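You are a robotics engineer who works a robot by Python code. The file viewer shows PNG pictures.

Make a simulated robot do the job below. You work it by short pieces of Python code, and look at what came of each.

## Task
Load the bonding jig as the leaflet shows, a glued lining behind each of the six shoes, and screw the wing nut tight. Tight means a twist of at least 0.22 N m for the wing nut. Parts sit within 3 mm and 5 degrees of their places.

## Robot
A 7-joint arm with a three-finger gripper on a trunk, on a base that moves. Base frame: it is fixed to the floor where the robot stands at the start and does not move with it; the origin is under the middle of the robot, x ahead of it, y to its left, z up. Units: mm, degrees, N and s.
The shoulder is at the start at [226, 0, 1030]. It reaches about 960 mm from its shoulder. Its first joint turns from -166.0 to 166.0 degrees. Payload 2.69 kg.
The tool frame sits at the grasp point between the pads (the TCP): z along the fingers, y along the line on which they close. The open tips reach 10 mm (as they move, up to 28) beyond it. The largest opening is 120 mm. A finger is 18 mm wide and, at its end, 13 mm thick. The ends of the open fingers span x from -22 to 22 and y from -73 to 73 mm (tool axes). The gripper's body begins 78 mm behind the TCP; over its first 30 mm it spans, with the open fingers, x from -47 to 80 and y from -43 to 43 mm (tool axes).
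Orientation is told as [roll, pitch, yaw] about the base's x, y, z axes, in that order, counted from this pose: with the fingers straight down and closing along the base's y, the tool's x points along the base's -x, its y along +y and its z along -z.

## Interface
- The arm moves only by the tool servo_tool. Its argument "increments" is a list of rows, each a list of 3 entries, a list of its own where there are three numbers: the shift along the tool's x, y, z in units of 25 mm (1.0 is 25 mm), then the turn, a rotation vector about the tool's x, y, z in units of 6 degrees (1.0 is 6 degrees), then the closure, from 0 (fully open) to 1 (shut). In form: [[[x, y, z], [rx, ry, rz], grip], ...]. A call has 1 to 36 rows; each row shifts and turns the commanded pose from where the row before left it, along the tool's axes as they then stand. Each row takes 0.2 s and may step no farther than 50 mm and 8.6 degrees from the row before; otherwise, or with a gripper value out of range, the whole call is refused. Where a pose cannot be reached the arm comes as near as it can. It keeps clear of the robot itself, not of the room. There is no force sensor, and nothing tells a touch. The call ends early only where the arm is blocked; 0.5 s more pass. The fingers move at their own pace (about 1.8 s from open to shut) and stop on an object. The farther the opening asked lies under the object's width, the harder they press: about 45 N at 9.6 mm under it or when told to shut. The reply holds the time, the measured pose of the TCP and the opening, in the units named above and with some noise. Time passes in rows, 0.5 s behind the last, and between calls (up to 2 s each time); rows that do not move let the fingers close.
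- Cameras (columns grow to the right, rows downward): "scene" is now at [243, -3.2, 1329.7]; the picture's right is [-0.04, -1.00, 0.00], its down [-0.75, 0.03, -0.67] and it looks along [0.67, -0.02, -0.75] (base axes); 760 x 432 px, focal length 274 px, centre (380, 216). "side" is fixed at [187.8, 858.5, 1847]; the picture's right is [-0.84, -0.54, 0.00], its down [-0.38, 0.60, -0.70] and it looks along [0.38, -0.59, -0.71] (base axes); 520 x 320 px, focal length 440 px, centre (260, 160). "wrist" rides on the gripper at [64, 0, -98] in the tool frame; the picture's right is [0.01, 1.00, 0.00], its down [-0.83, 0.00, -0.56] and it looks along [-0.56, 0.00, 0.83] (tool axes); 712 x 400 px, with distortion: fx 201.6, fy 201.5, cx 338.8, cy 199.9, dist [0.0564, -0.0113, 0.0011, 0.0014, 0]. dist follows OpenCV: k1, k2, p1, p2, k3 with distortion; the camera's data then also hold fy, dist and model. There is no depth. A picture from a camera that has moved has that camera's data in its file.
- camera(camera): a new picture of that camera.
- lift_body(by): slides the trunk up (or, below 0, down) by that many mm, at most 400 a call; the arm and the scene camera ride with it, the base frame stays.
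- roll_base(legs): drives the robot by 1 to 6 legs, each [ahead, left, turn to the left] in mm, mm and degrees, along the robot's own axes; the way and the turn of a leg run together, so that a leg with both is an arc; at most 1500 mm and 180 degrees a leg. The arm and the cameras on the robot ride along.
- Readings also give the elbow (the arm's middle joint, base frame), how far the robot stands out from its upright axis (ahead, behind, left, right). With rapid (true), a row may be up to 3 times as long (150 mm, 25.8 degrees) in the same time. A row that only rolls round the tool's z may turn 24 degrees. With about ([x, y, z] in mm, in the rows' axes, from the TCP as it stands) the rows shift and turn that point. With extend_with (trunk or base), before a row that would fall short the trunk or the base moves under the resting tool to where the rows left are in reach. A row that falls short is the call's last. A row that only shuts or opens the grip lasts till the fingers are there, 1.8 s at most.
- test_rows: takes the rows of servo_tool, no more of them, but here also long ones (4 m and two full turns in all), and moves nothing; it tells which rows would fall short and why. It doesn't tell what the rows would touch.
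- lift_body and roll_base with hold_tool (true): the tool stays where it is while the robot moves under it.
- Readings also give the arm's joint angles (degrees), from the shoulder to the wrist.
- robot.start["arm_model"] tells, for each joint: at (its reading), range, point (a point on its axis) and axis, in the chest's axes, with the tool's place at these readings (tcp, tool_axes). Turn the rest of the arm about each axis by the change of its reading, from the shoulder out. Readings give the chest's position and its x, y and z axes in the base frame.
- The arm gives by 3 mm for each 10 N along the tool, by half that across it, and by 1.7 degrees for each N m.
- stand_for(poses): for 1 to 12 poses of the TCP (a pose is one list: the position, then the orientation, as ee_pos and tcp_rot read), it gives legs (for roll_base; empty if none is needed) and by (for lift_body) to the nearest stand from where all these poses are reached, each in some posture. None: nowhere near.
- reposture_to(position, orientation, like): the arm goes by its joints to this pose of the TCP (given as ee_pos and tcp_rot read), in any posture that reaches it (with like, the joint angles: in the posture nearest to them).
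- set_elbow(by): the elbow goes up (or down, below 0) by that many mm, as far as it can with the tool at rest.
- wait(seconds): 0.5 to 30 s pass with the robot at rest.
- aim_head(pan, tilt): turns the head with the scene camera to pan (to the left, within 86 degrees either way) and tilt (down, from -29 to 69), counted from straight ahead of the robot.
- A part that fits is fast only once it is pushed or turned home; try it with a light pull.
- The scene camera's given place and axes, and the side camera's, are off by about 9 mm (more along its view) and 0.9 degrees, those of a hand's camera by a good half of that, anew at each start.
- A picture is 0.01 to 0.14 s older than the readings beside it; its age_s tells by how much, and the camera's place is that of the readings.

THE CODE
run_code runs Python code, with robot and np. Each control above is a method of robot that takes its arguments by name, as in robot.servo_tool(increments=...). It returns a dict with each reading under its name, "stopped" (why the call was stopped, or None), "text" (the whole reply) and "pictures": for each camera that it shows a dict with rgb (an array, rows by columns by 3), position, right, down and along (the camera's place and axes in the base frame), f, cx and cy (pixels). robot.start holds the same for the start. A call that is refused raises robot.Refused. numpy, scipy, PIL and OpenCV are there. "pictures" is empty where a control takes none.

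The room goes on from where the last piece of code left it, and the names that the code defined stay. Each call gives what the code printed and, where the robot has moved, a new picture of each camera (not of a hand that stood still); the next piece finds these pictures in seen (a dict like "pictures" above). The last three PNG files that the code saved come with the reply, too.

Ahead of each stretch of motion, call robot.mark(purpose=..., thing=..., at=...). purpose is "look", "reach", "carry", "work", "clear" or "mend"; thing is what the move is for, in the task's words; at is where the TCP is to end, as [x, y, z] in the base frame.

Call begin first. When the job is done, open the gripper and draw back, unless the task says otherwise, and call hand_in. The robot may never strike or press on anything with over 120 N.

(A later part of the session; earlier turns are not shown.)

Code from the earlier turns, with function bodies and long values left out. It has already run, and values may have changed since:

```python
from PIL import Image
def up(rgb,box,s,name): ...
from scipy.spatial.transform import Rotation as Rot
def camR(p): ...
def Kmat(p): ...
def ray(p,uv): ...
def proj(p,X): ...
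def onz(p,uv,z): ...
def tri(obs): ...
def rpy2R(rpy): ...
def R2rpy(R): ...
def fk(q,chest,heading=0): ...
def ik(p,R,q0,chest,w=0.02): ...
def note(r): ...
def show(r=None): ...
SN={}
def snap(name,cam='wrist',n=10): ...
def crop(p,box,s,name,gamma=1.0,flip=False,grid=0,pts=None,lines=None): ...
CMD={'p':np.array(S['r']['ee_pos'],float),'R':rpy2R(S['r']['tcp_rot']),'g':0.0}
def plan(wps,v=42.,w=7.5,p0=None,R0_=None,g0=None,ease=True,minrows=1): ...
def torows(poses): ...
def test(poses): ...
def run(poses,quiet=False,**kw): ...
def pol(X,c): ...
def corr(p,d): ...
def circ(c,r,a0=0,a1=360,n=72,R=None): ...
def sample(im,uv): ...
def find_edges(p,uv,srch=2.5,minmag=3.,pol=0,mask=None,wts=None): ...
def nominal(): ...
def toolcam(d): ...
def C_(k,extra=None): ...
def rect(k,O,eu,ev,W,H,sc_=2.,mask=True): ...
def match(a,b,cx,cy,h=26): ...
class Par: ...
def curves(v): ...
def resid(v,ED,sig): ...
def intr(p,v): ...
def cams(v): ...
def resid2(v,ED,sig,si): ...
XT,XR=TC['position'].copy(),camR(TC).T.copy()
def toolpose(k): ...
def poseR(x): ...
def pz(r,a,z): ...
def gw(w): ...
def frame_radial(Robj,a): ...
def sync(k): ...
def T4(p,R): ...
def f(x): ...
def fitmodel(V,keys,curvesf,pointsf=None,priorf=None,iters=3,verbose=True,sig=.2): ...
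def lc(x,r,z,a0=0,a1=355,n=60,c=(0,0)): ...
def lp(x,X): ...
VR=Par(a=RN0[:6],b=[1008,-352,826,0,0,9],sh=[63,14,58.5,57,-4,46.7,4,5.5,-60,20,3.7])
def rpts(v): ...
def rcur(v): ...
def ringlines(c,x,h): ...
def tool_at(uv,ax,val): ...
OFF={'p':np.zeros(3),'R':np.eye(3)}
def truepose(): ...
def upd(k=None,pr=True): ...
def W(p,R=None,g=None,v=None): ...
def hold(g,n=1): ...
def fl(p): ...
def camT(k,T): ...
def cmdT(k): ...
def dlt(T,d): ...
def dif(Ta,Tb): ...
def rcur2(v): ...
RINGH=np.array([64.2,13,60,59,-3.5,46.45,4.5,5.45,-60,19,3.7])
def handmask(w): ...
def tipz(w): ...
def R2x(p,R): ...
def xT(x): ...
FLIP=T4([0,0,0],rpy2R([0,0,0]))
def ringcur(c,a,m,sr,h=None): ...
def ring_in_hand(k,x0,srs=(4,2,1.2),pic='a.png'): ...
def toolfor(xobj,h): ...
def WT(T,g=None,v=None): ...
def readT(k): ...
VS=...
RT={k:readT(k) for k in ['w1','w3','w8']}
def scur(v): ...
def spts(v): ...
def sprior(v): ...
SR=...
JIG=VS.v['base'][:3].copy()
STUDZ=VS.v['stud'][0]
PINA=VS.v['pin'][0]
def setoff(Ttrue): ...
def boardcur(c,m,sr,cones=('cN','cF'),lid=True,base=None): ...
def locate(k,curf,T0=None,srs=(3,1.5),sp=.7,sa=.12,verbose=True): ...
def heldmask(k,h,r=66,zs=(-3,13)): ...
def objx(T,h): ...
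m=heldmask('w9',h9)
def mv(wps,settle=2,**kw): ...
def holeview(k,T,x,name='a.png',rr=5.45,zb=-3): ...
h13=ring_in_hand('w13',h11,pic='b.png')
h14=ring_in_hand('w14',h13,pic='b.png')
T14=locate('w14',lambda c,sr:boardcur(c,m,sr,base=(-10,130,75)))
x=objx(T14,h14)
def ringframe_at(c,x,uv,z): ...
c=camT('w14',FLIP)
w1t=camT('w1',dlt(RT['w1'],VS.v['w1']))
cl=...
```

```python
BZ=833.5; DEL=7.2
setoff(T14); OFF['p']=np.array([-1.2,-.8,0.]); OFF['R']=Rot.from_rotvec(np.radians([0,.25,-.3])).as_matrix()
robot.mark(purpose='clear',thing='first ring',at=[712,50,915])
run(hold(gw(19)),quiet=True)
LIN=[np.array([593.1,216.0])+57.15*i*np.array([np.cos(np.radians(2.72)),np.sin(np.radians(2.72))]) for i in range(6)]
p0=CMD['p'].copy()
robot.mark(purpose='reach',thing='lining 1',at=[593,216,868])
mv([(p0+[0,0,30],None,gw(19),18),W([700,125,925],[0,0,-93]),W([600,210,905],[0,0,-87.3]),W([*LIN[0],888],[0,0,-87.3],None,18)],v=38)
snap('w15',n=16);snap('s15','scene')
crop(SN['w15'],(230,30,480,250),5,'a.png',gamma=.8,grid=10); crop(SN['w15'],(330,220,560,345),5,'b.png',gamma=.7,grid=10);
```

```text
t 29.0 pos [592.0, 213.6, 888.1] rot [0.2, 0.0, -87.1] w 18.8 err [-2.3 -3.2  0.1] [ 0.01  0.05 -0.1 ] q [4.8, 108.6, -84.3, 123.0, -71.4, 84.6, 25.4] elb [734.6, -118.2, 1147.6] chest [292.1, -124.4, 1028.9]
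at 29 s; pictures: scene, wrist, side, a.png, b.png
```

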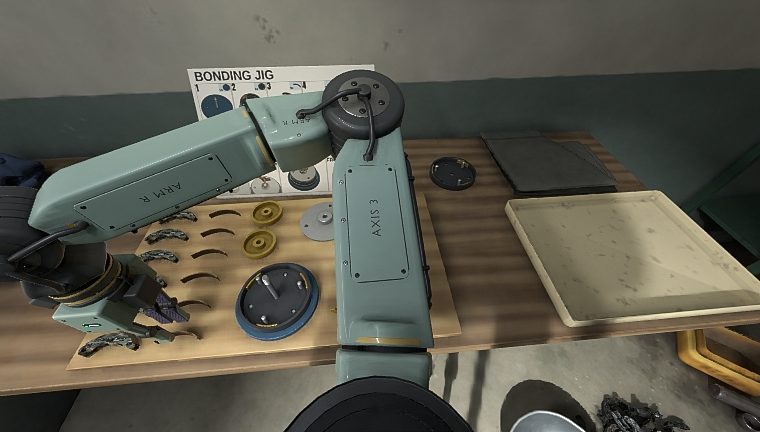

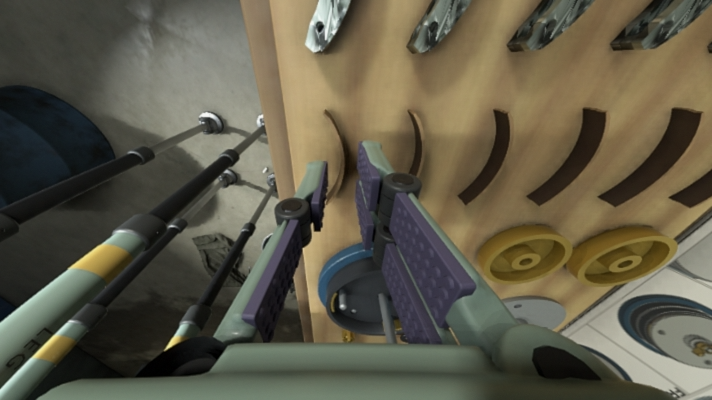

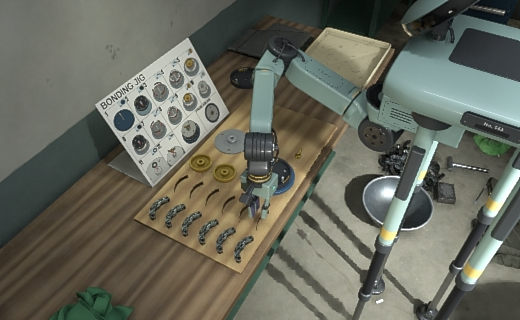

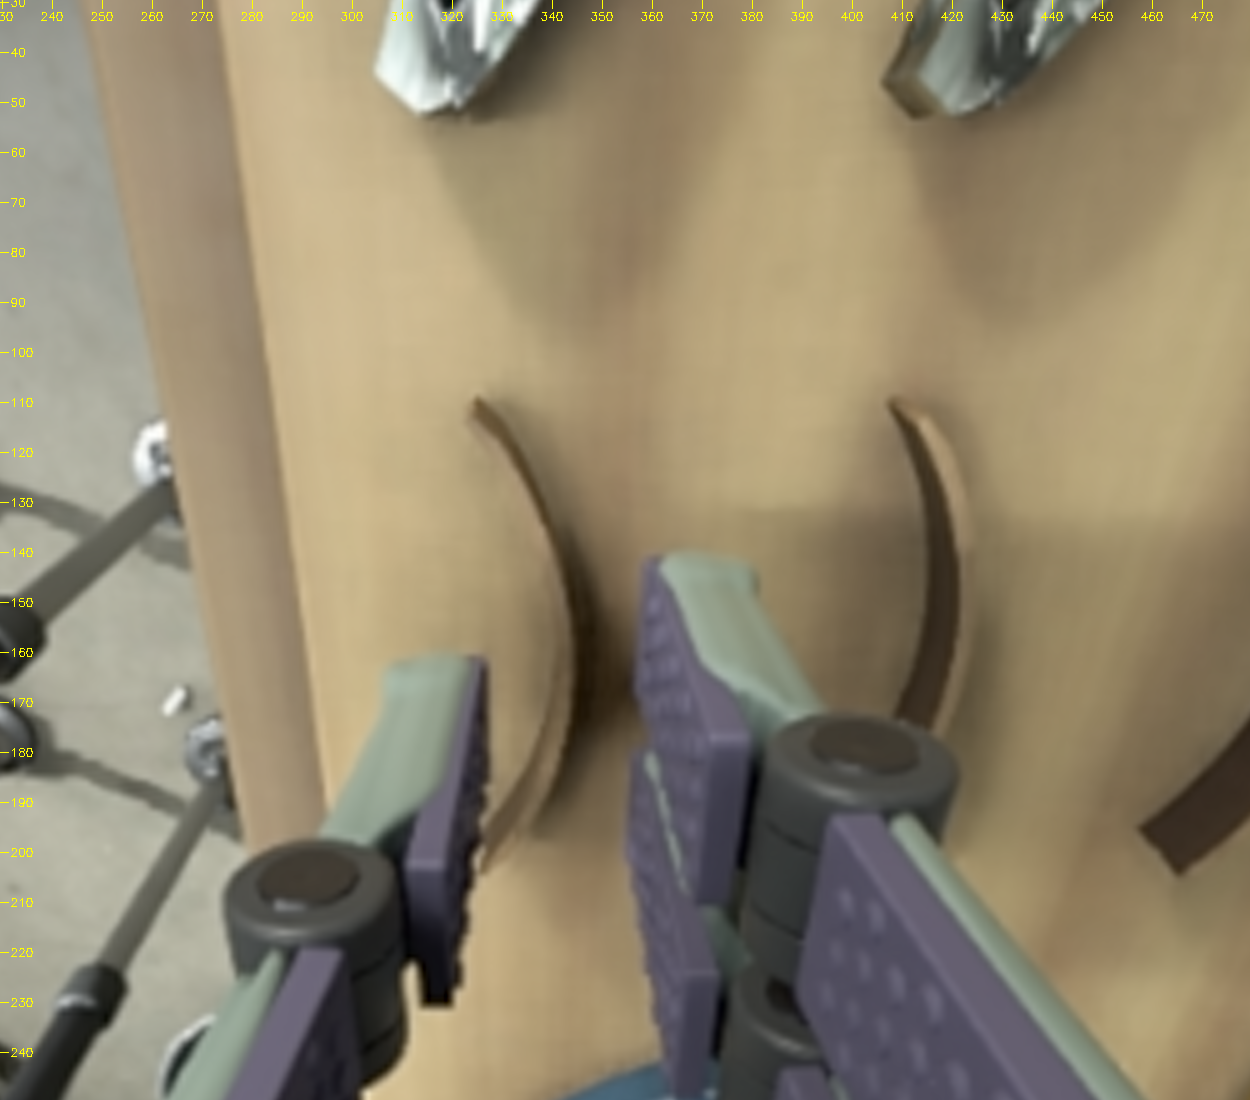

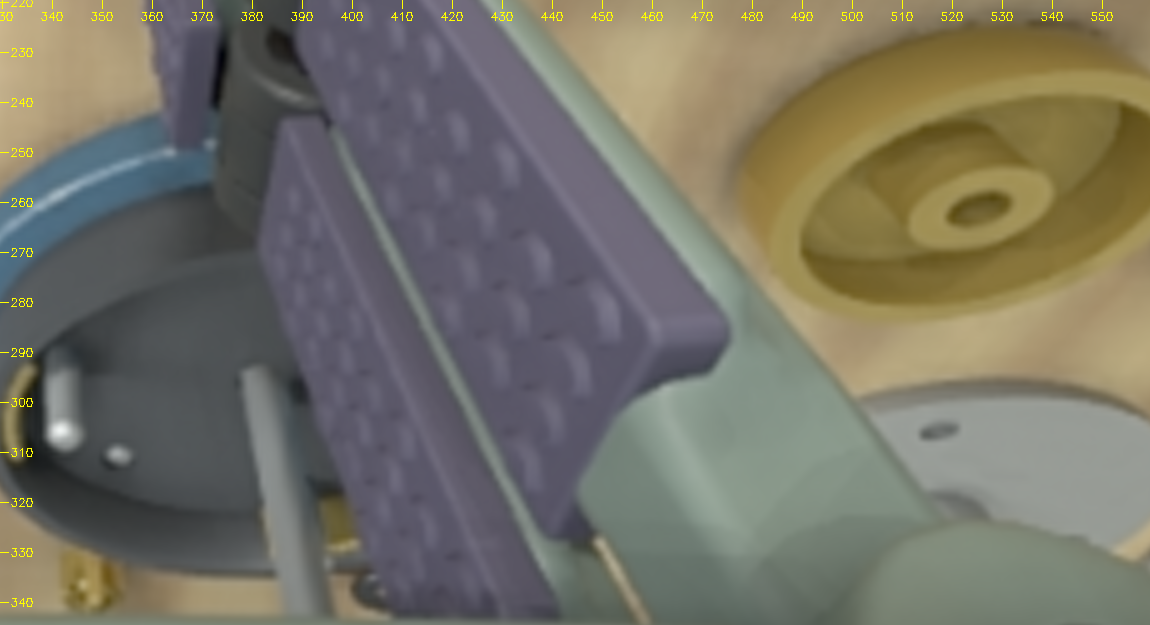

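```python
m15=handmask(18.8)
T15=locate('w15',lambda c,sr:boardcur(c,m15,sr,lid=False)+[(c,circ([*JIG[:2],JIG[2]+16],64.2,-140,-60,20),dict(mask=m15,srch=sr))]); print(dif(T15,cmdT('w15')))
# lining frame: origin on the floor under the middle of the arc (inner face), x outward
def lin_pts(x,sh,r,z,t):
    a=np.radians(np.asarray(t,float)*sh[2]); return np.c_[(sh[0]+r)*np.cos(a)-sh[0],(sh[0]+r)*np.sin(a),z+0*a]@poseR(x).T+x[:3]
def lin_end(x,sh,r,sg,n=5): return np.vstack([lin_pts(x,sh,r,z,[sg]) for z in np.linspace(.2,.8,n)*sh[1]])
VL=Par(sh=[56.3,10.5,38.4,2.5],z=[833.5],d=np.zeros(6),**{'l%d'%i:[LIN[i][0]-1.25,LIN[i][1],2.7] for i in range(6)})
lx=lambda v,i:np.array([v['l%d'%i][0],v['l%d'%i][1],v['z'][0],0,0,v['l%d'%i][2]])
def lcur(v):
    c=camT('w15',dlt(T15,v['d'])); sh=v['sh']; o=[]; t=np.linspace(-.9,.9,22); kw=dict(mask=m15,srch=SR)
    for i in range(1,6):
        x=lx(v,i); o+=[(c,lin_pts(x,sh,0,0,t),kw),(c,lin_pts(x,sh,0,sh[1],t),kw)]
        if i>1: o+=[(c,lin_end(x,sh,0,-1),kw)]
    for i in range(2,6):
        x=lx(v,i); o+=[(w1t,lin_pts(x,sh,0,0,t[::2]),dict(srch=1.2,pol=0)),(w1t,lin_pts(x,sh,0,sh[1],t[::2]),dict(srch=1.2))]
    return o
def lpts(v):
    sh=v['sh']; o=[]
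    for i in cl:
        x=lx(v,i); o+=[(w1t,lin_pts(x,sh,0,z,[sg])[0],uv,.5) for (z,sg),uv in zip([(0,-1),(sh[1],-1),(0,1),(sh[1],1)],cl[i])]
    return o
for SR in (4,2,1.3): fitmodel(VL,list(VL.v),lcur,lpts,lambda v:np.r_[v['d']/np.array([.3]*3+[.06]*3),(v['sh']-[56.3,10.5,38.4,2.5])/[1,2,2,.01],v['l0'][2]-2.7],iters=2,verbose=SR<2)
def linlines(c,x,sh):
    t=np.linspace(-1,1,30); return [(proj(c,np.vstack([lin_pts(x,sh,0,sh[1],t),lin_pts(x,sh,sh[3],sh[1],t[::-1]),lin_pts(x,sh,0,sh[1],[-1])])),(255,0,0)),(proj(c,np.vstack([lin_pts(x,sh,0,0,t),lin_pts(x,sh,sh[3],0,t[::-1]),lin_pts(x,sh,0,0,[-1])])),(0,255,255))]
c=camT('w15',dlt(T15,VL.v['d'])); L=sum([linlines(c,lx(VL.v,i),VL.v['sh']) for i in range(6)],[])
crop(SN['w15'],(310,100,520,215),7,'a.png',gamma=.8,lines=L); crop(SN['w15'],(510,100,712,215),7,'b.png',gamma=.8,lines=L);crop(SN['w15'],(510,100,712,215),7,'c.png',gamma=.8,grid=10);
```

```text
d [ 0.49 -0.   -0.84  0.08  0.04 -0.06] +- [0.15 0.3  0.27 0.07 0.03 0.06]
edges [(19, 0.14), (15, 0.05), (14, 0.12), (27, 0.08), (20, 0.05), (14, 0.06), (12, 0.08)]
[-1.29 -2.67 -1.16  0.06  0.19 -0.12]
sh [54.72 14.11 39.34  2.5 ] +- [0.29 0.06 0.27 0.01]
z [832.61] +- [0.85]
d [ 0.22  0.23  0.38 -0.    0.01  0.02] +- [0.28 0.38 0.48 0.06 0.05 0.06]
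l0 [592.22 215.36   2.8 ] +- [0.47 0.7  0.53]
l1 [649.3  218.03   2.93] +- [0.38 0.59 0.59]
l2 [706.17 221.     3.1 ] +- [0.54 0.3  0.23]
l3 [763.12 223.49   2.87] +- [0.7  0.31 0.23]
l4 [820.15 226.04   2.66] +- [0.86 0.33 0.24]
l5 [877.18 228.68   2.63] +- [1.02 0.37 0.45]
edges [(14, 0.1), (13, 0.11), (22, 0.06), (22, 0.07), (5, 0.07), (22, 0.04), (22, 0.04), (5, 0.09), (22, 0.05), (22, 0.05), (5, 0.04), (8, 0.04), (3, 0.18), (5, 0.06), (11, 0.13), (11, 0.1), (11, 0.09), (11, 0.04), (11, 0.06), (11, 0.12), (11, 0.1), (11, 0.08)]
pts [[-0.3, -0.2], [0.8, 0.2], [-0.8, 0.2], [0.3, -0.1], [-0.3, 0.0], [0.7, 0.8], [-0.6, 0.0], [0.2, 0.2], [-0.1, -0.2], [0.6, 0.5], [-0.2, -0.4], [0.4, -0.3], [-0.3, -0.5], [0.3, 0.4], [-0.1, -0.2], [0.4, -0.1], [-0.3, -0.2], [0.3, 0.6], [-0.3, -0.4], [-0.0, 0.1], [-0.3, -0.6], [0.2, 0.4], [-0.4, -0.5], [-0.1, 0.2]]
at 29 s; pictures: a.png, b.png, c.png
```

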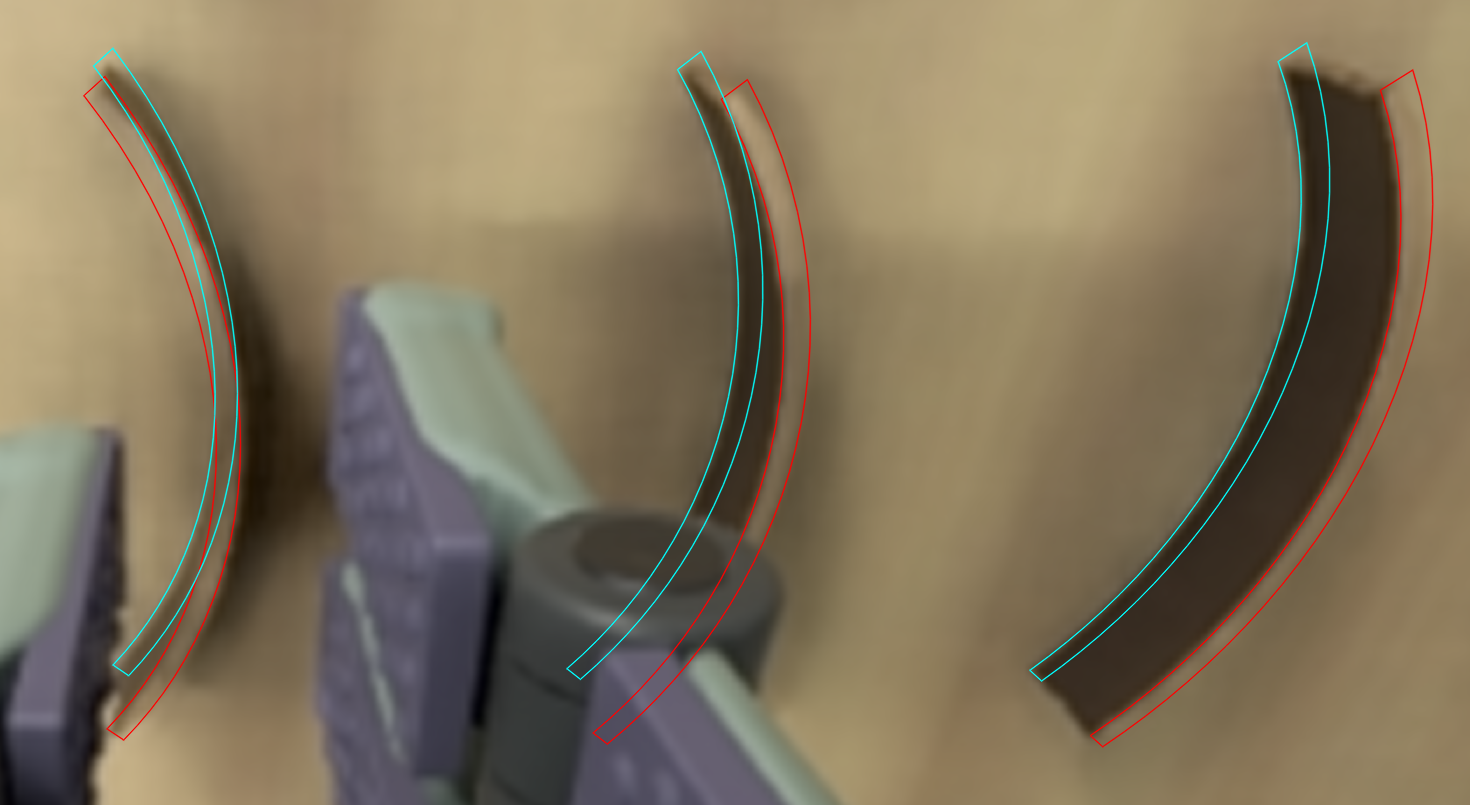

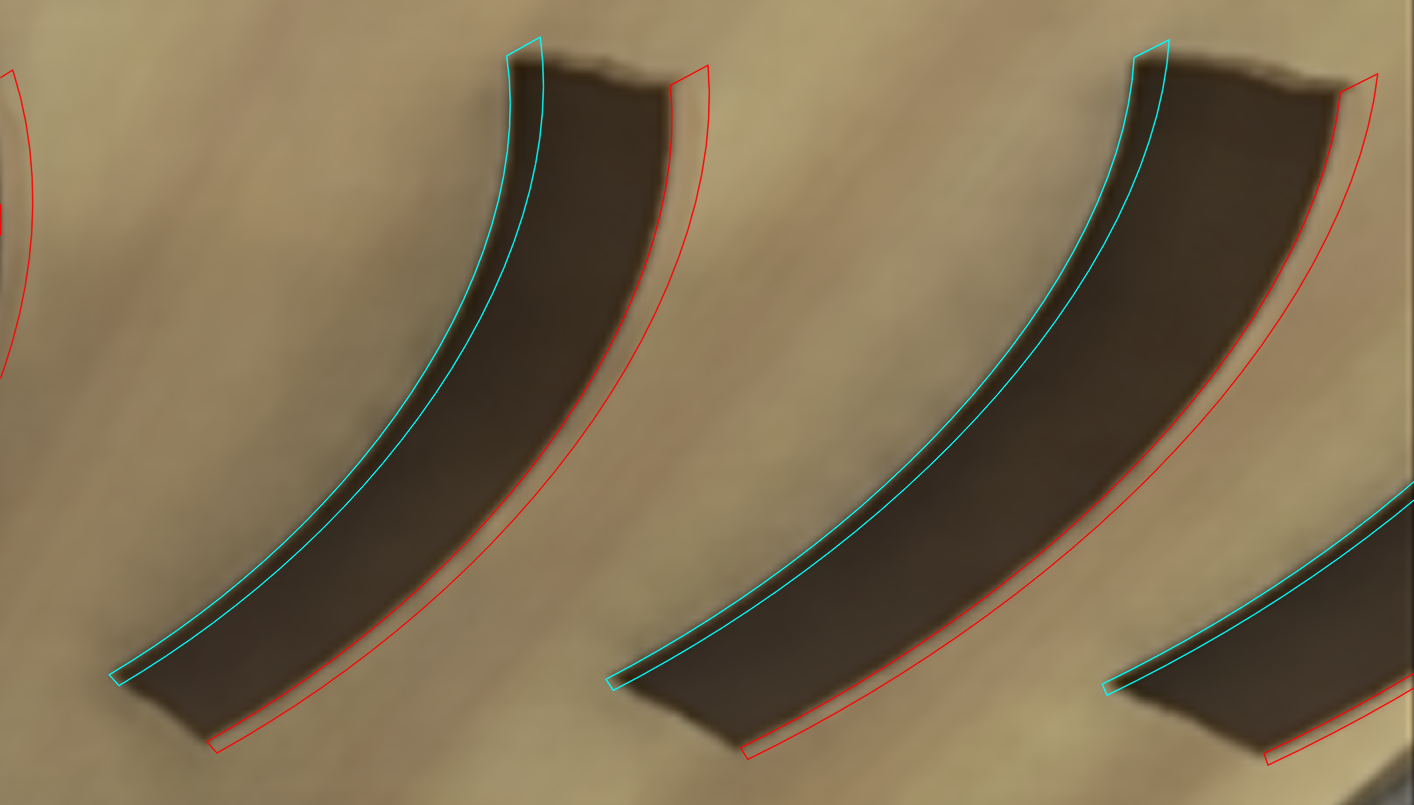

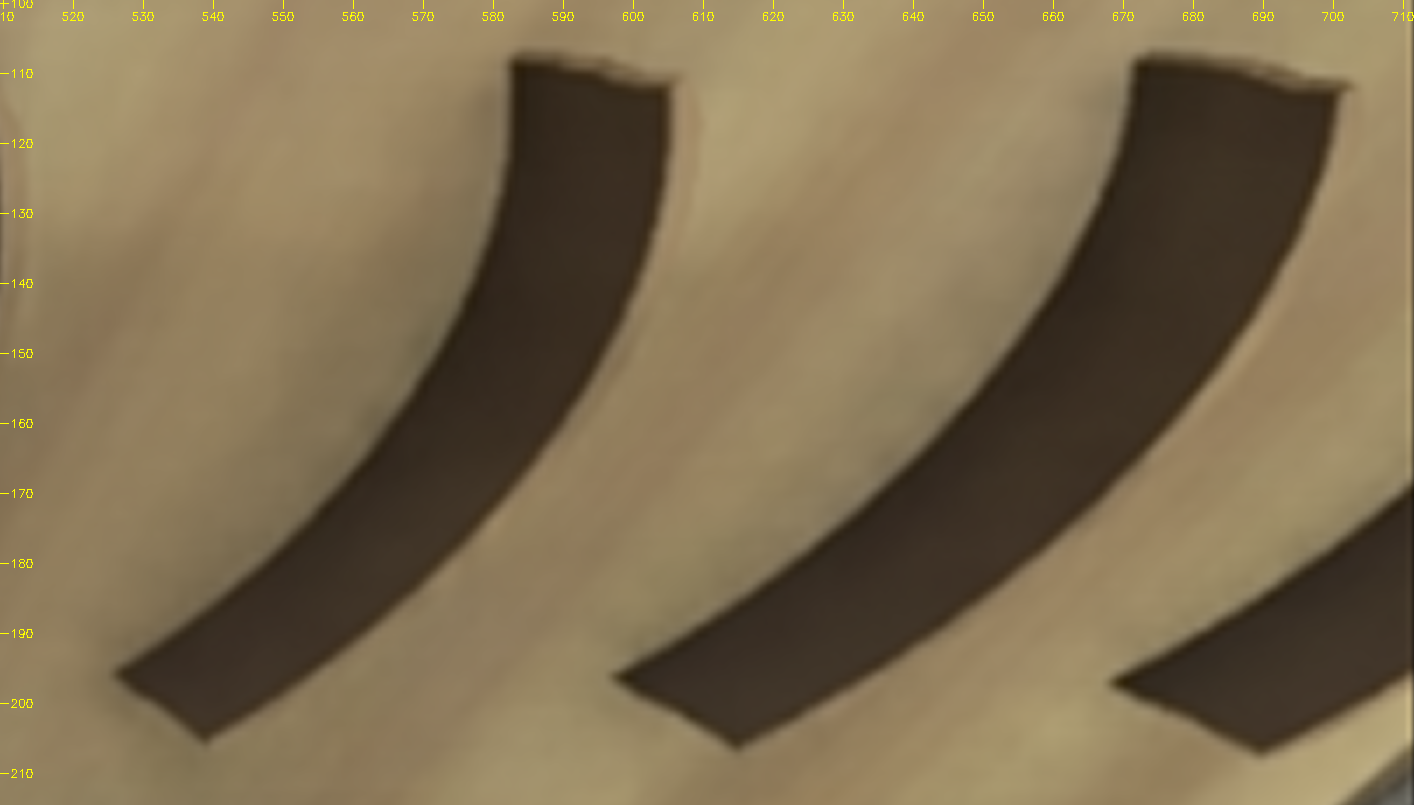

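```python
LSH=VL.v['sh'].copy(); LSH[3]=2.4; LZ=VL.v['z'][0]; LX=[lx(VL.v,i) for i in range(6)]
T15=dlt(T15,VL.v['d']); SN['w15']['T']=T15; setoff(T15)
def lin_grip(x,depth=4.0): return T4(lp(x,[.8,0,LSH[1]-depth+27.4]),rpy2R([0,0,x[5]-90]))
Tg=lin_grip(LX[0]); print(Tg[:3,3])
mv([WT(Tg,gw(12))],v=9,settle=2)
snap('w16',n=10); m16=handmask(SN['w16']['width'])
def rowcur(c,m,sr,idx):
    o=[]; t=np.linspace(-.9,.9,22); kw=dict(mask=m,srch=sr)
    for i in idx: o+=[(c,lin_pts(LX[i],LSH,0,0,t),kw),(c,lin_pts(LX[i],LSH,0,LSH[1],t),kw),(c,lin_end(LX[i],LSH,0,-1),kw)]
    return o
T16=locate('w16',lambda c,sr:boardcur(c,m16,sr,lid=False)+rowcur(c,m16,sr,[2,3,4])); print('err',dif(T16,Tg))
c=camT('w16',T16); crop(SN['w16'],(290,100,450,240),8,'a.png',gamma=.8,lines=linlines(c,LX[0],LSH)+linlines(c,LX[1],LSH));
```

```text
[593.01 215.4  870.12]
t 30.8 pos [592.9, 217.1, 872.2] rot [0.2, 0.0, -87.0] w 12.4 err [-1.18 -0.74  1.3 ] [ 0.07 -0.    0.1 ] q [4.3, 107.6, -86.5, 123.5, -73.4, 83.2, 25.9] elb [736.6, -114.1, 1139.8] chest [292.0, -124.4, 1028.9]
d [ 0.58 -0.96 -2.27 -0.95 -0.01  0.7 ] +- [0.14 0.12 0.21 0.03 0.04 0.03]
edges [(15, 0.21), (5, 0.84), (6, 1.27), (25, 0.86), (10, 0.62), (7, 0.74), (22, 0.1), (22, 0.08), (3, 1.63), (22, 0.09), (22, 0.08), (0, None), (22, 0.08), (13, 0.03), (2, 0.94)]
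err [ 0.84  0.2  -0.4  -0.96 -0.18  0.9 ]
at 31 s; pictures: scene, wrist, side, a.png
```

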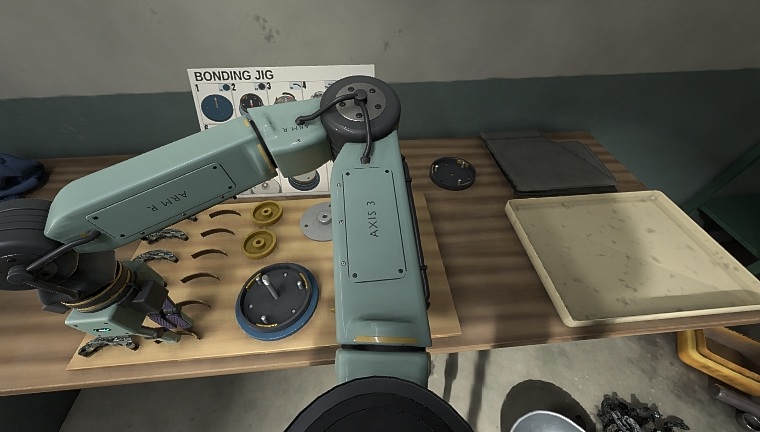

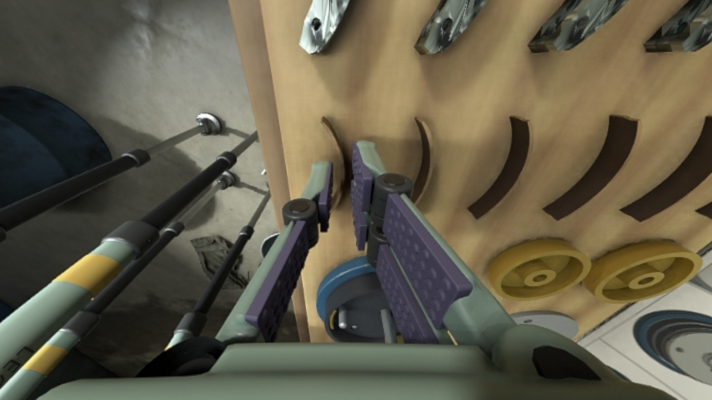

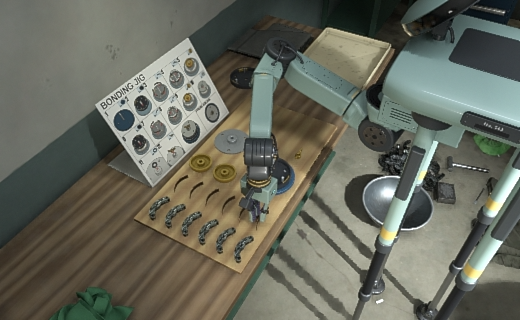

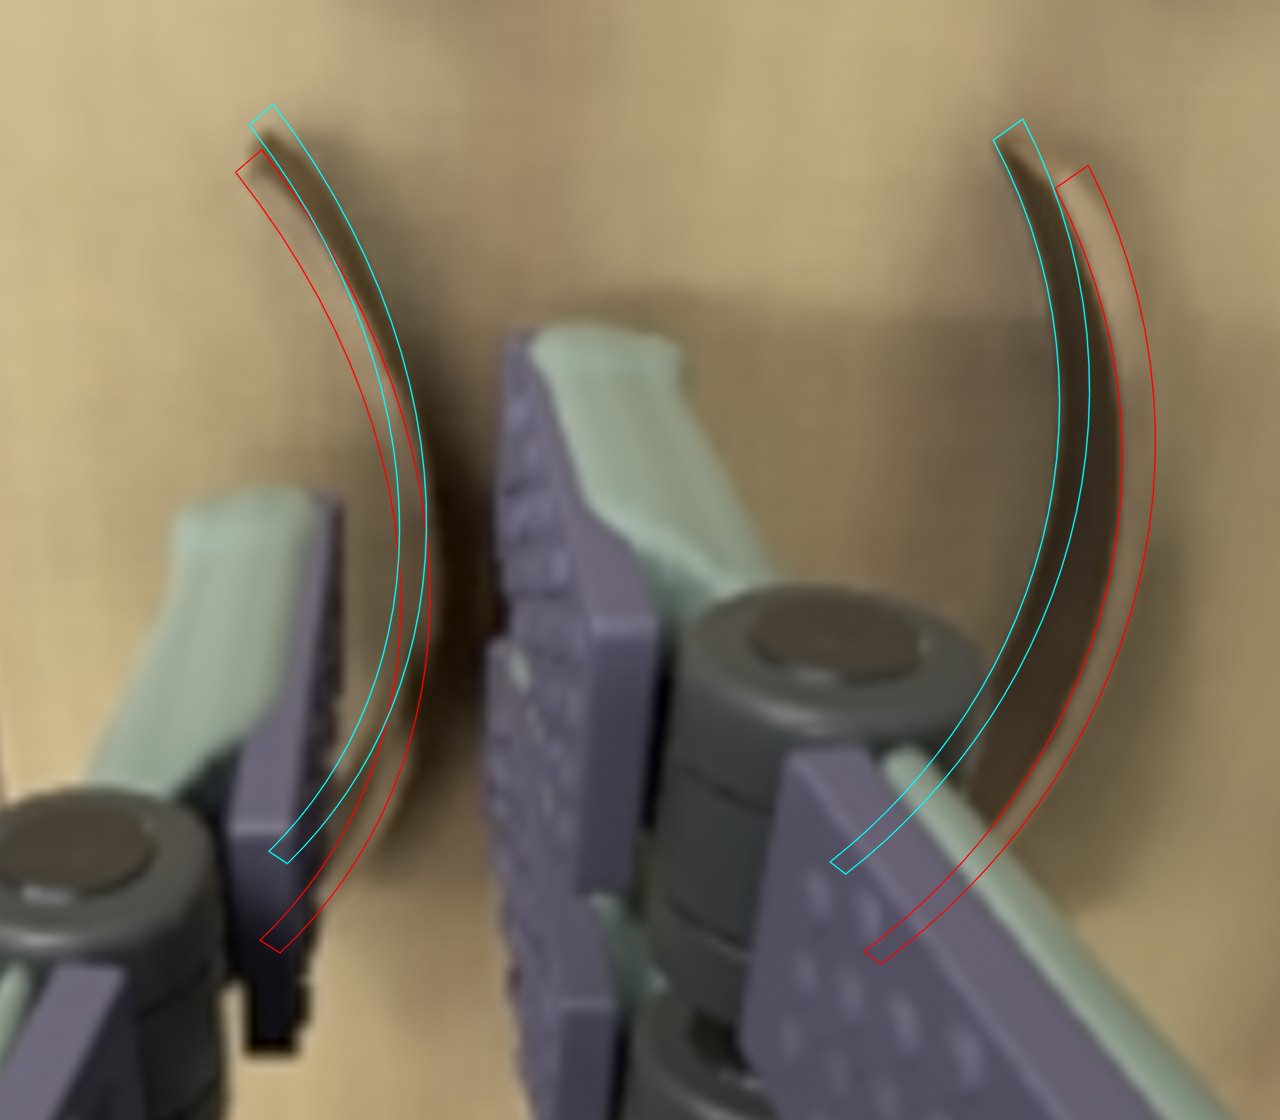

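```python
def guessT(k=None):
    p,R=(CMD['p'],CMD['R']) if k is None else SN[k]['cmd']
    Tg_=T4(p+OFF['p'],OFF['R']@R)
    if k is None: return Tg_
    Te=T4(SN[k]['tcp'],SN[k]['R']); return dlt(Tg_,dif(Te,Tg_)*np.array([.4]*3+[.6]*3))
T16=locate('w16',lambda c,sr:boardcur(c,m16,sr,lid=False)+rowcur(c,m16,sr,[2,3,4]),T0=guessT('w16'),srs=(5,3,1.5)); print('err',dif(T16,Tg))
c=camT('w16',T16); crop(SN['w16'],(290,100,450,240),6,'a.png',gamma=.8,lines=linlines(c,LX[0],LSH)+linlines(c,LX[1],LSH));
```

```text
d [ 0.6  -0.81 -0.61  0.3   0.11 -0.08] +- [0.09 0.09 0.14 0.02 0.02 0.02]
edges [(19, 0.21), (14, 0.11), (14, 0.05), (29, 0.23), (17, 0.08), (14, 0.14), (22, 0.06), (22, 0.06), (5, 0.25), (22, 0.07), (22, 0.06), (5, 0.27), (22, 0.1), (12, 0.06), (5, 0.46)]
err [ 0.55 -0.12  0.22  0.31 -0.01  0.04]
at 31 s; pictures: a.png
```

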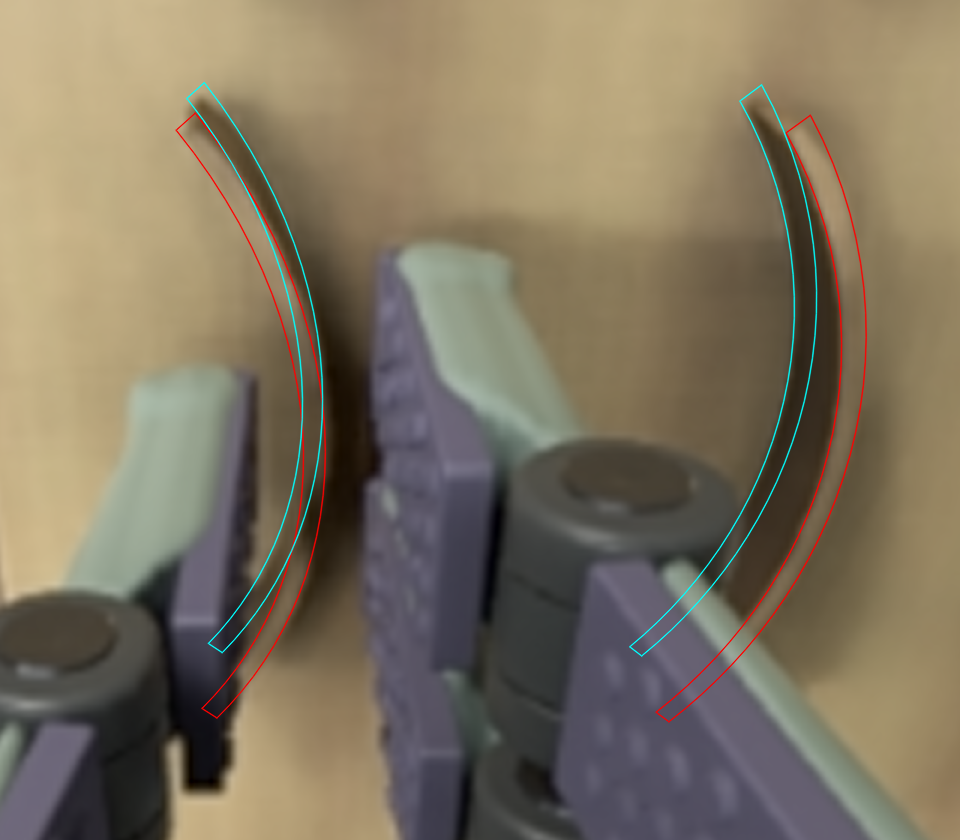

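```python
setoff(T16); run(hold(1.0))
RX1=np.array([JIG[0],JIG[1],849.3,0,0,PINA])
def slot_x(RX,j,rin,z): 
    a=RX[5]+DEL+120*j; return np.r_[RX[:3]+pz(rin,a,z),0,0,a]
hl0=np.array([0,-.8,-37.5,0,0,90])
xs=slot_x(RX1,0,55.6,16.5); Th=toolfor(xs,hl0); print(Th[:3,3],R2rpy(Th[:3,:3]))
robot.mark(purpose='carry',thing='lining 1',at=fl(Th[:3,3]-[0,0,13]))
p0=CMD['p'].copy(); OFF['p']=np.array([-1.2,-.8,0.]); OFF['R']=Rot.from_rotvec(np.radians([0,.25,-.3])).as_matrix()
mv([(p0+[0,0,22],None,1.0,16),W([625,195,915],[0,0,-88]),W([700,125,915],[0,0,-91]),W(Th[:3,3]+[0,8,10],Th[:3,:3]),WT(Th,None,14)],v=34)
snap('w17',n=16);snap('s17','scene')
crop(SN['w17'],(140,30,420,260),5,'a.png',gamma=.65,grid=10);
```

```text
t 31.8 pos [592.8, 217.0, 872.6] rot [0.2, 0.0, -87.0] w 0.1 err [-1.28 -0.84  1.7 ] [ 0.07 -0.    0.1 ] q [4.3, 107.6, -86.5, 123.5, -73.4, 83.2, 25.9] elb [736.6, -114.1, 1139.8] chest [292.0, -124.4, 1028.9]
[705.64  55.45 903.3 ] [  0.     0.   -92.11]
t 34.5 pos [705.1, 55.5, 902.9] rot [0.1, 0.1, -91.7] w 0.1 err [-1.74 -0.75 -0.4 ] [0.1  0.15 0.11] q [37.3, 104.6, -78.0, 128.4, -71.2, 90.0, 4.4] elb [690.1, -307.1, 1125.4] chest [292.0, -124.3, 1028.9]
at 35 s; pictures: scene, wrist, side, a.png
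```

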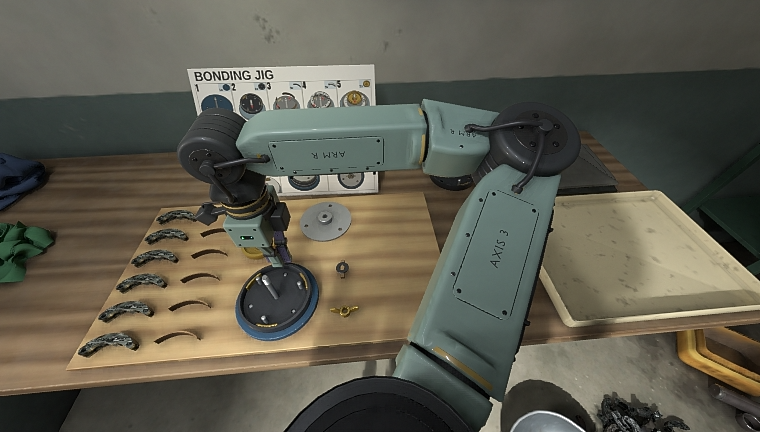

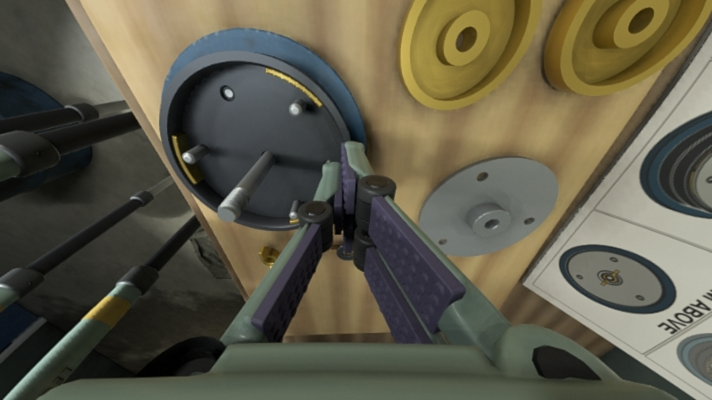

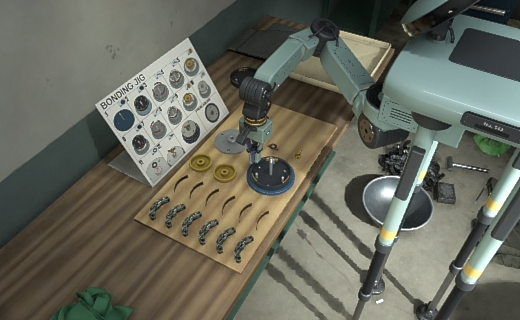

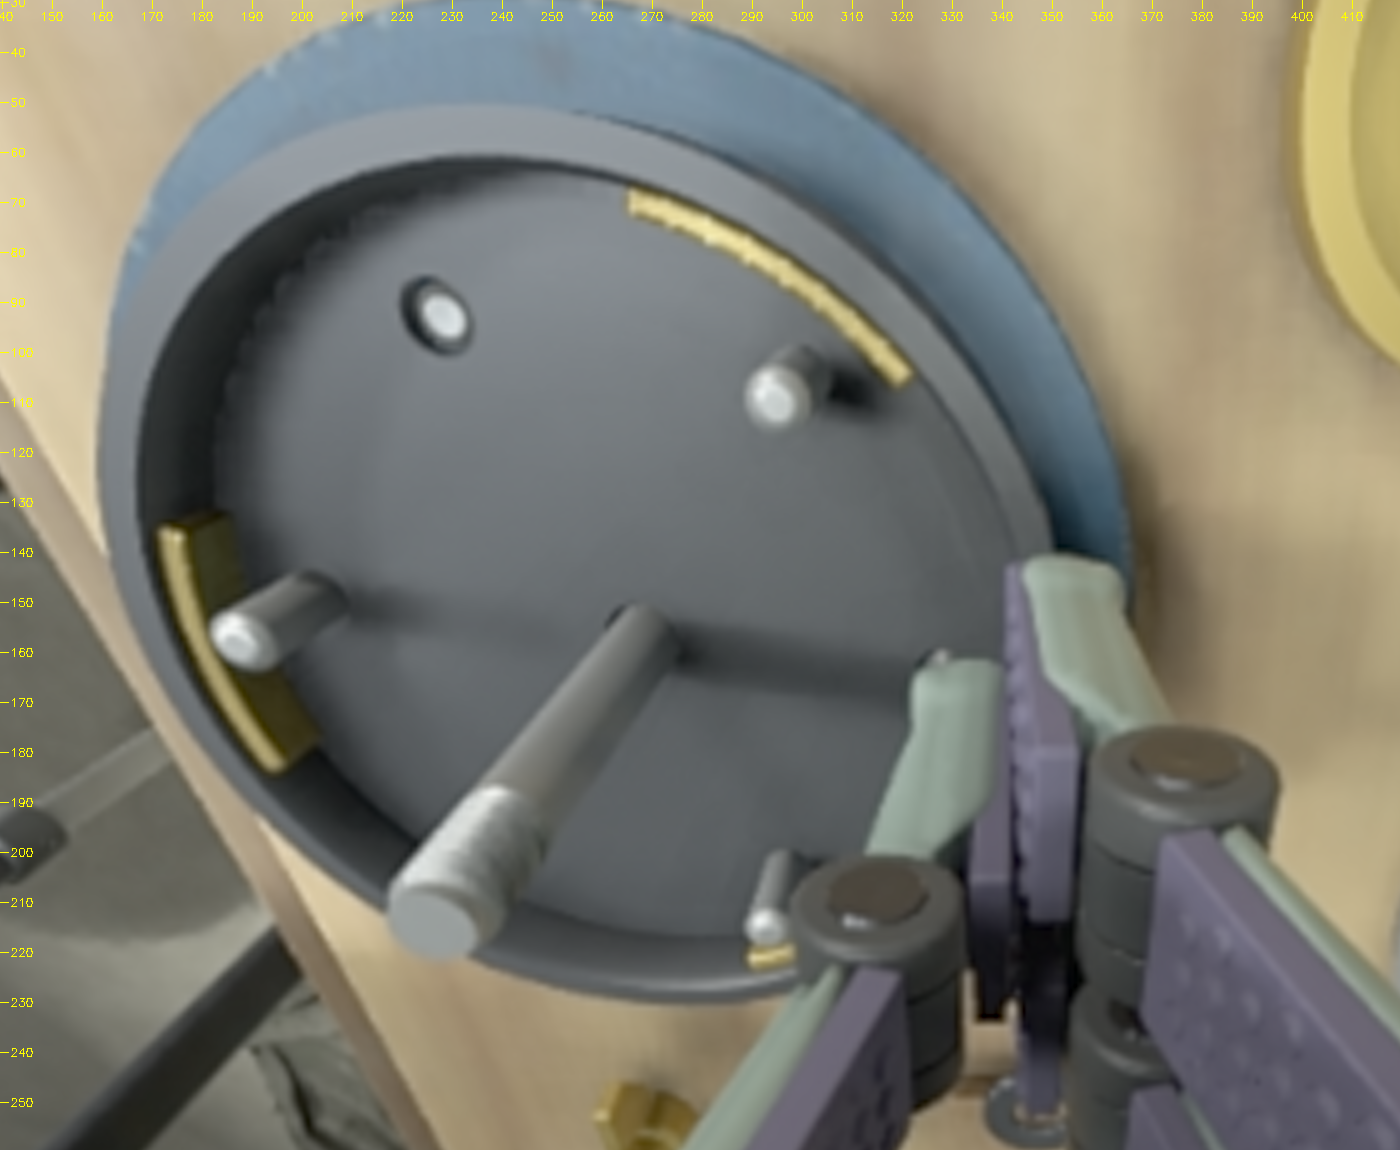

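```python
a=crop(SN['s15'],(140,290,230,355),7,'a.png'); b=crop(SN['s14'],(140,290,230,355),7,'a.png'); c_=crop(SN['s17'],(140,290,230,355),7,'a.png'); Image.fromarray(np.hstack([b,c_])).save('a.png')
tN,RN,*rest=nominal(); print(tN,RN.round(4).tolist(),rest)
ims=[crop(SN[k],bx,14,'b.png',gamma=.8,grid=5) for k,bx in [('w17',(318,134,364,172)),('w16',(312,134,358,172))]]+[crop(SN[k],bx,14,'b.png',gamma=.8,grid=5) for k,bx in [('w15',(318,134,364,172)),('w4',(320,134,366,172))]]
Image.fromarray(np.vstack([np.hstack(ims[:2]),np.hstack(ims[2:])])).save('b.png')
```

```text
[ 64.35  -0.02 -97.8 ] [[0.0048, -0.8315, -0.5555], [1.0, 0.0038, 0.0029], [-0.0003, -0.5555, 0.8315]] [array([1.12, 0.73, 1.03]), array([0.08, 0.1 , 0.12]), 18]
at 35 s; pictures: a.png, b.png
```

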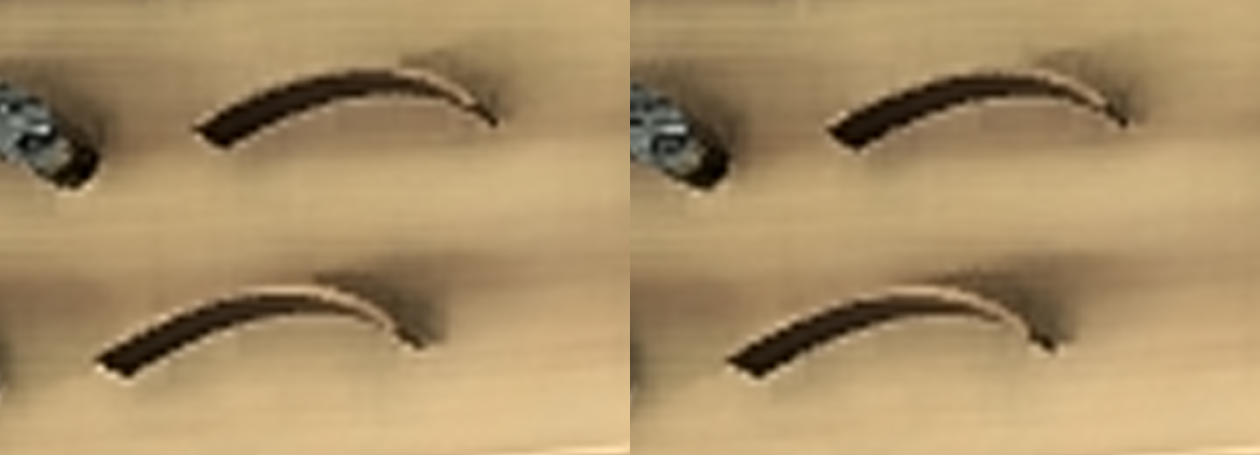

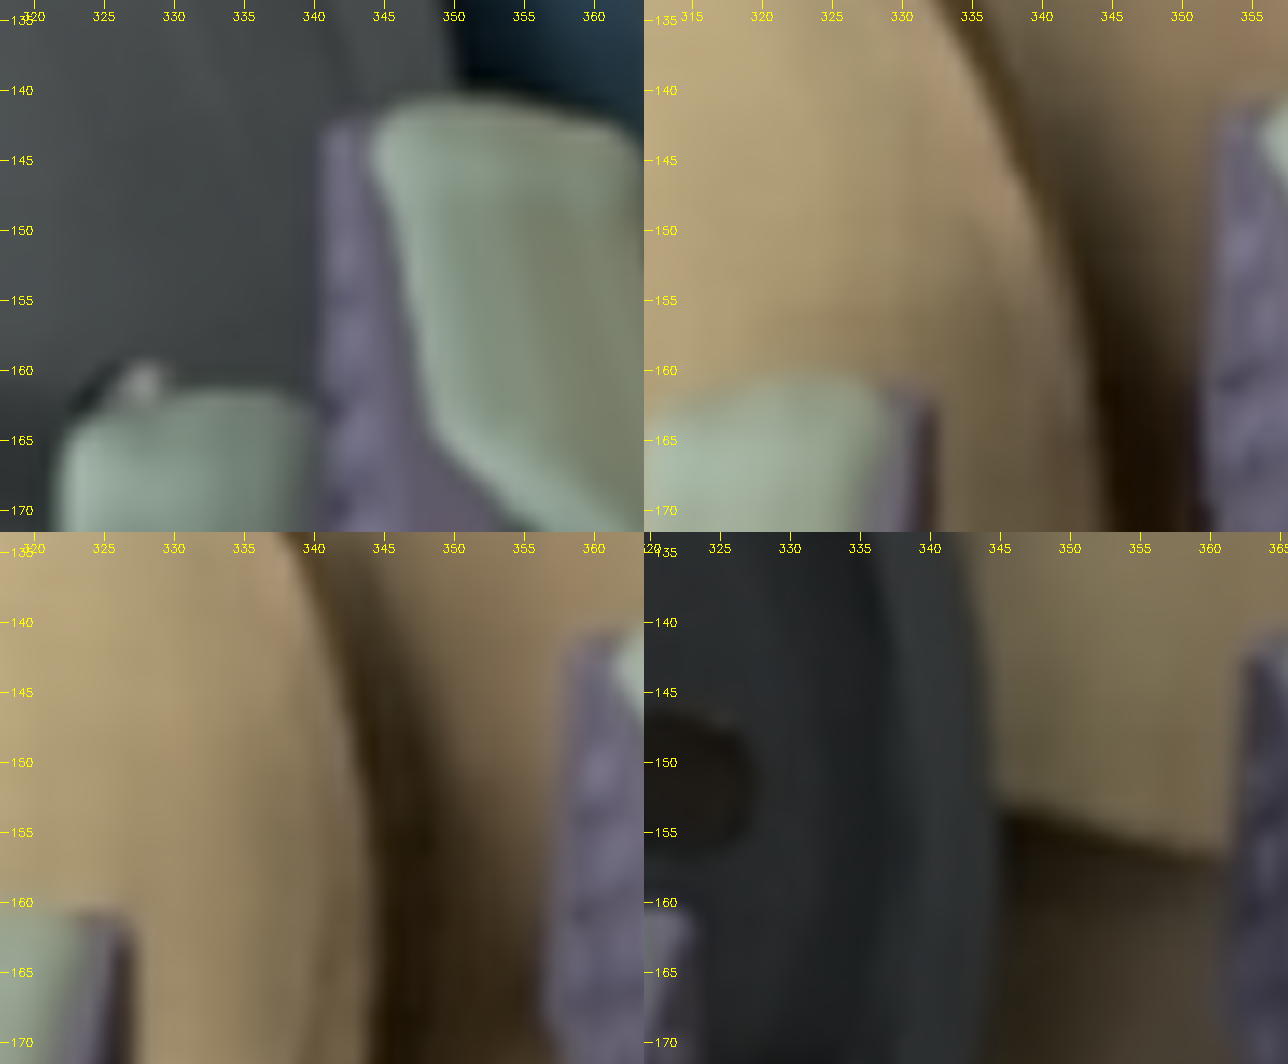

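```python
m17=handmask(0.1)
def ring_static(c,x,m,sr,holes=(0,120,240)):
    h=RINGH; kw=dict(mask=m,srch=sr,minmag=1.5); cp=poseR(x).T@(c['position']-x[:3]); a=np.degrees(np.arctan2(-cp[1],-cp[0]))
    return [(c,lc(x,h[0],h[1],a-110,a+110,70),kw),(c,lc(x,h[2],h[1],a+120,a+240,30),dict(mask=m,srch=min(sr,2),minmag=1.5))]+[(c,lc(x,h[6],0,n=14,c=pz(h[5],an,0)[:2]),dict(mask=m,srch=min(sr,2),minmag=1.5)) for an in holes]
T17=locate('w17',lambda c,sr:boardcur(c,m17,sr),T0=guessT('w17'),srs=(5,3,1.5)); print(dif(T17,cmdT('w17')))
c=camT('w17',T17); Vv=Par(a=RX1)
for sr in (3,1.5): fitmodel(Vv,['a'],lambda v:ring_static(c,v['a'],m17,sr,(120,)),None,lambda v:(v['a']-RX1)/[2,2,2,.3,.3,2],iters=2,verbose=sr<2)
print('S back',tool_at([(322.3,164)],0,9.2),'open S back',tool_at([(207.5,175.5),(205,182)],0,9.2),'open D back',tool_at([(491.5,156)],0,22.5))
def scene_fix(k,curf,srs=(3,1.5)):
    Vs=Par(d=np.zeros(6))
    for sr in srs: fitmodel(Vs,['d'],lambda v:curf(corr(C_(k),v['d']),sr),None,lambda v:v['d']/np.array([2,2,2,.2,.2,.2]),iters=2,verbose=sr<2)
    return corr(C_(k),Vs.v['d'])
cs17=scene_fix('s17',lambda c,sr:[(c,lc(Vv.v['a'],64.2,13,-100,0,30),dict(srch=sr)),(c,circ(JIG,75,-90,-20,20),dict(srch=sr)),(c,lc(Vv.v['a'],64.2,13,50,110,20),dict(srch=sr)),(c,circ([*JIG[:2],STUDZ],4.35,0,350,10),dict(srch=1.))]+boardcur(c,None,sr,cones=()))
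def fingerlines(c,T,sc_,w):
    L=[]
    for sg,xs in ((-1,(-9.2,9.2)),(1,(4,22.5)),(1,(-22.5,-4))):
        X=np.array([[xs[0],sg*w/2,27.3],[xs[1],sg*w/2,27.3],[xs[1],sg*(w/2+13),26],[xs[0],sg*(w/2+13),26],[xs[0],sg*w/2,27.3]]); X=XT+(X-XT)*sc_
        L.append(proj(c,X@T[:3,:3].T+T[:3,3]))
    return L
L=[(l,(255,0,0)) for l in fingerlines(cs17,T17,1,-2.4)]+[(l,(0,255,0)) for l in fingerlines(cs17,T17,.96,-2.4)]
a=crop(SN['s17'],(255,235,305,285),14,'a.png',gamma=.7,lines=L+[(proj(cs17,lc(Vv.v['a'],64.2,13)),(0,255,255))]); b=crop(SN['s17'],(255,235,305,285),14,'a.png',gamma=.7,grid=5); Image.fromarray(np.hstack([a,b])).save('a.png')
xa4=VR.v['a']; T4_=cmdT('w4')
cs4=scene_fix('s4',lambda c,sr:[(c,lc(xa4,64.2,13,-150,-20,30),dict(srch=sr)),(c,lc(xa4,64.2,-3.5,80,190,30),dict(srch=sr)),(c,lc(xa4,5.45,0,0,350,10),dict(srch=1.5)),(c,lc(xa4,64.2,13,10,50,10),dict(srch=sr))])
L=[(l,(255,0,0)) for l in fingerlines(cs4,dlt(T4_,np.zeros(6)),1,24.8)]+[(l,(0,255,0)) for l in fingerlines(cs4,T4_,.96,24.8)]
a=crop(SN['s4'],(428,225,478,275),14,'b.png',gamma=.7,lines=L+[(proj(cs4,lc(xa4,64.2,13)),(0,255,255))]); b=crop(SN['s4'],(428,225,478,275),14,'b.png',gamma=.7,grid=5); Image.fromarray(np.hstack([a,b])).save('b.png')
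```

```text
d [-0.27 -1.42 -1.22 -0.03  0.12  0.1 ] +- [0.06 0.08 0.19 0.02 0.04 0.02]
edges [(18, 0.11), (13, 0.08), (14, 0.11), (14, 0.08), (12, 0.03), (14, 0.12), (32, 0.04), (10, 0.08), (10, 0.03), (0, None)]
[-1.68 -2.2  -1.38  0.03  0.31  0.04]
a [648.75  57.26 849.65   0.17   0.01  -9.38] +- [0.1  0.03 0.17 0.11 0.12 0.1 ]
edges [(43, 0.07), (15, 0.04), (10, 0.11)]
S back [[  9.2  -12.75  23.07]] open S back [[  9.2  -74.84   5.89]
 [  9.2  -72.23  -1.49]] open D back [[22.5  74.29  2.88]]
d [0.38 3.96 0.09 0.33 0.09 0.15] +- [0.81 1.24 0.69 0.1  0.07 0.1 ]
edges [(28, 0.15), (20, 0.21), (20, 0.08), (10, 0.23), (50, 0.1), (10, 0.2), (10, 0.15), (10, 0.1)]
d [-3.69  1.05 -1.13  0.14  0.12 -0.09] +- [1.97 1.68 1.03 0.18 0.22 0.21]
edges [(27, 1.1), (30, 0.11), (10, 0.13), (10, 0.07)]
at 35 s; pictures: a.png, b.png
```

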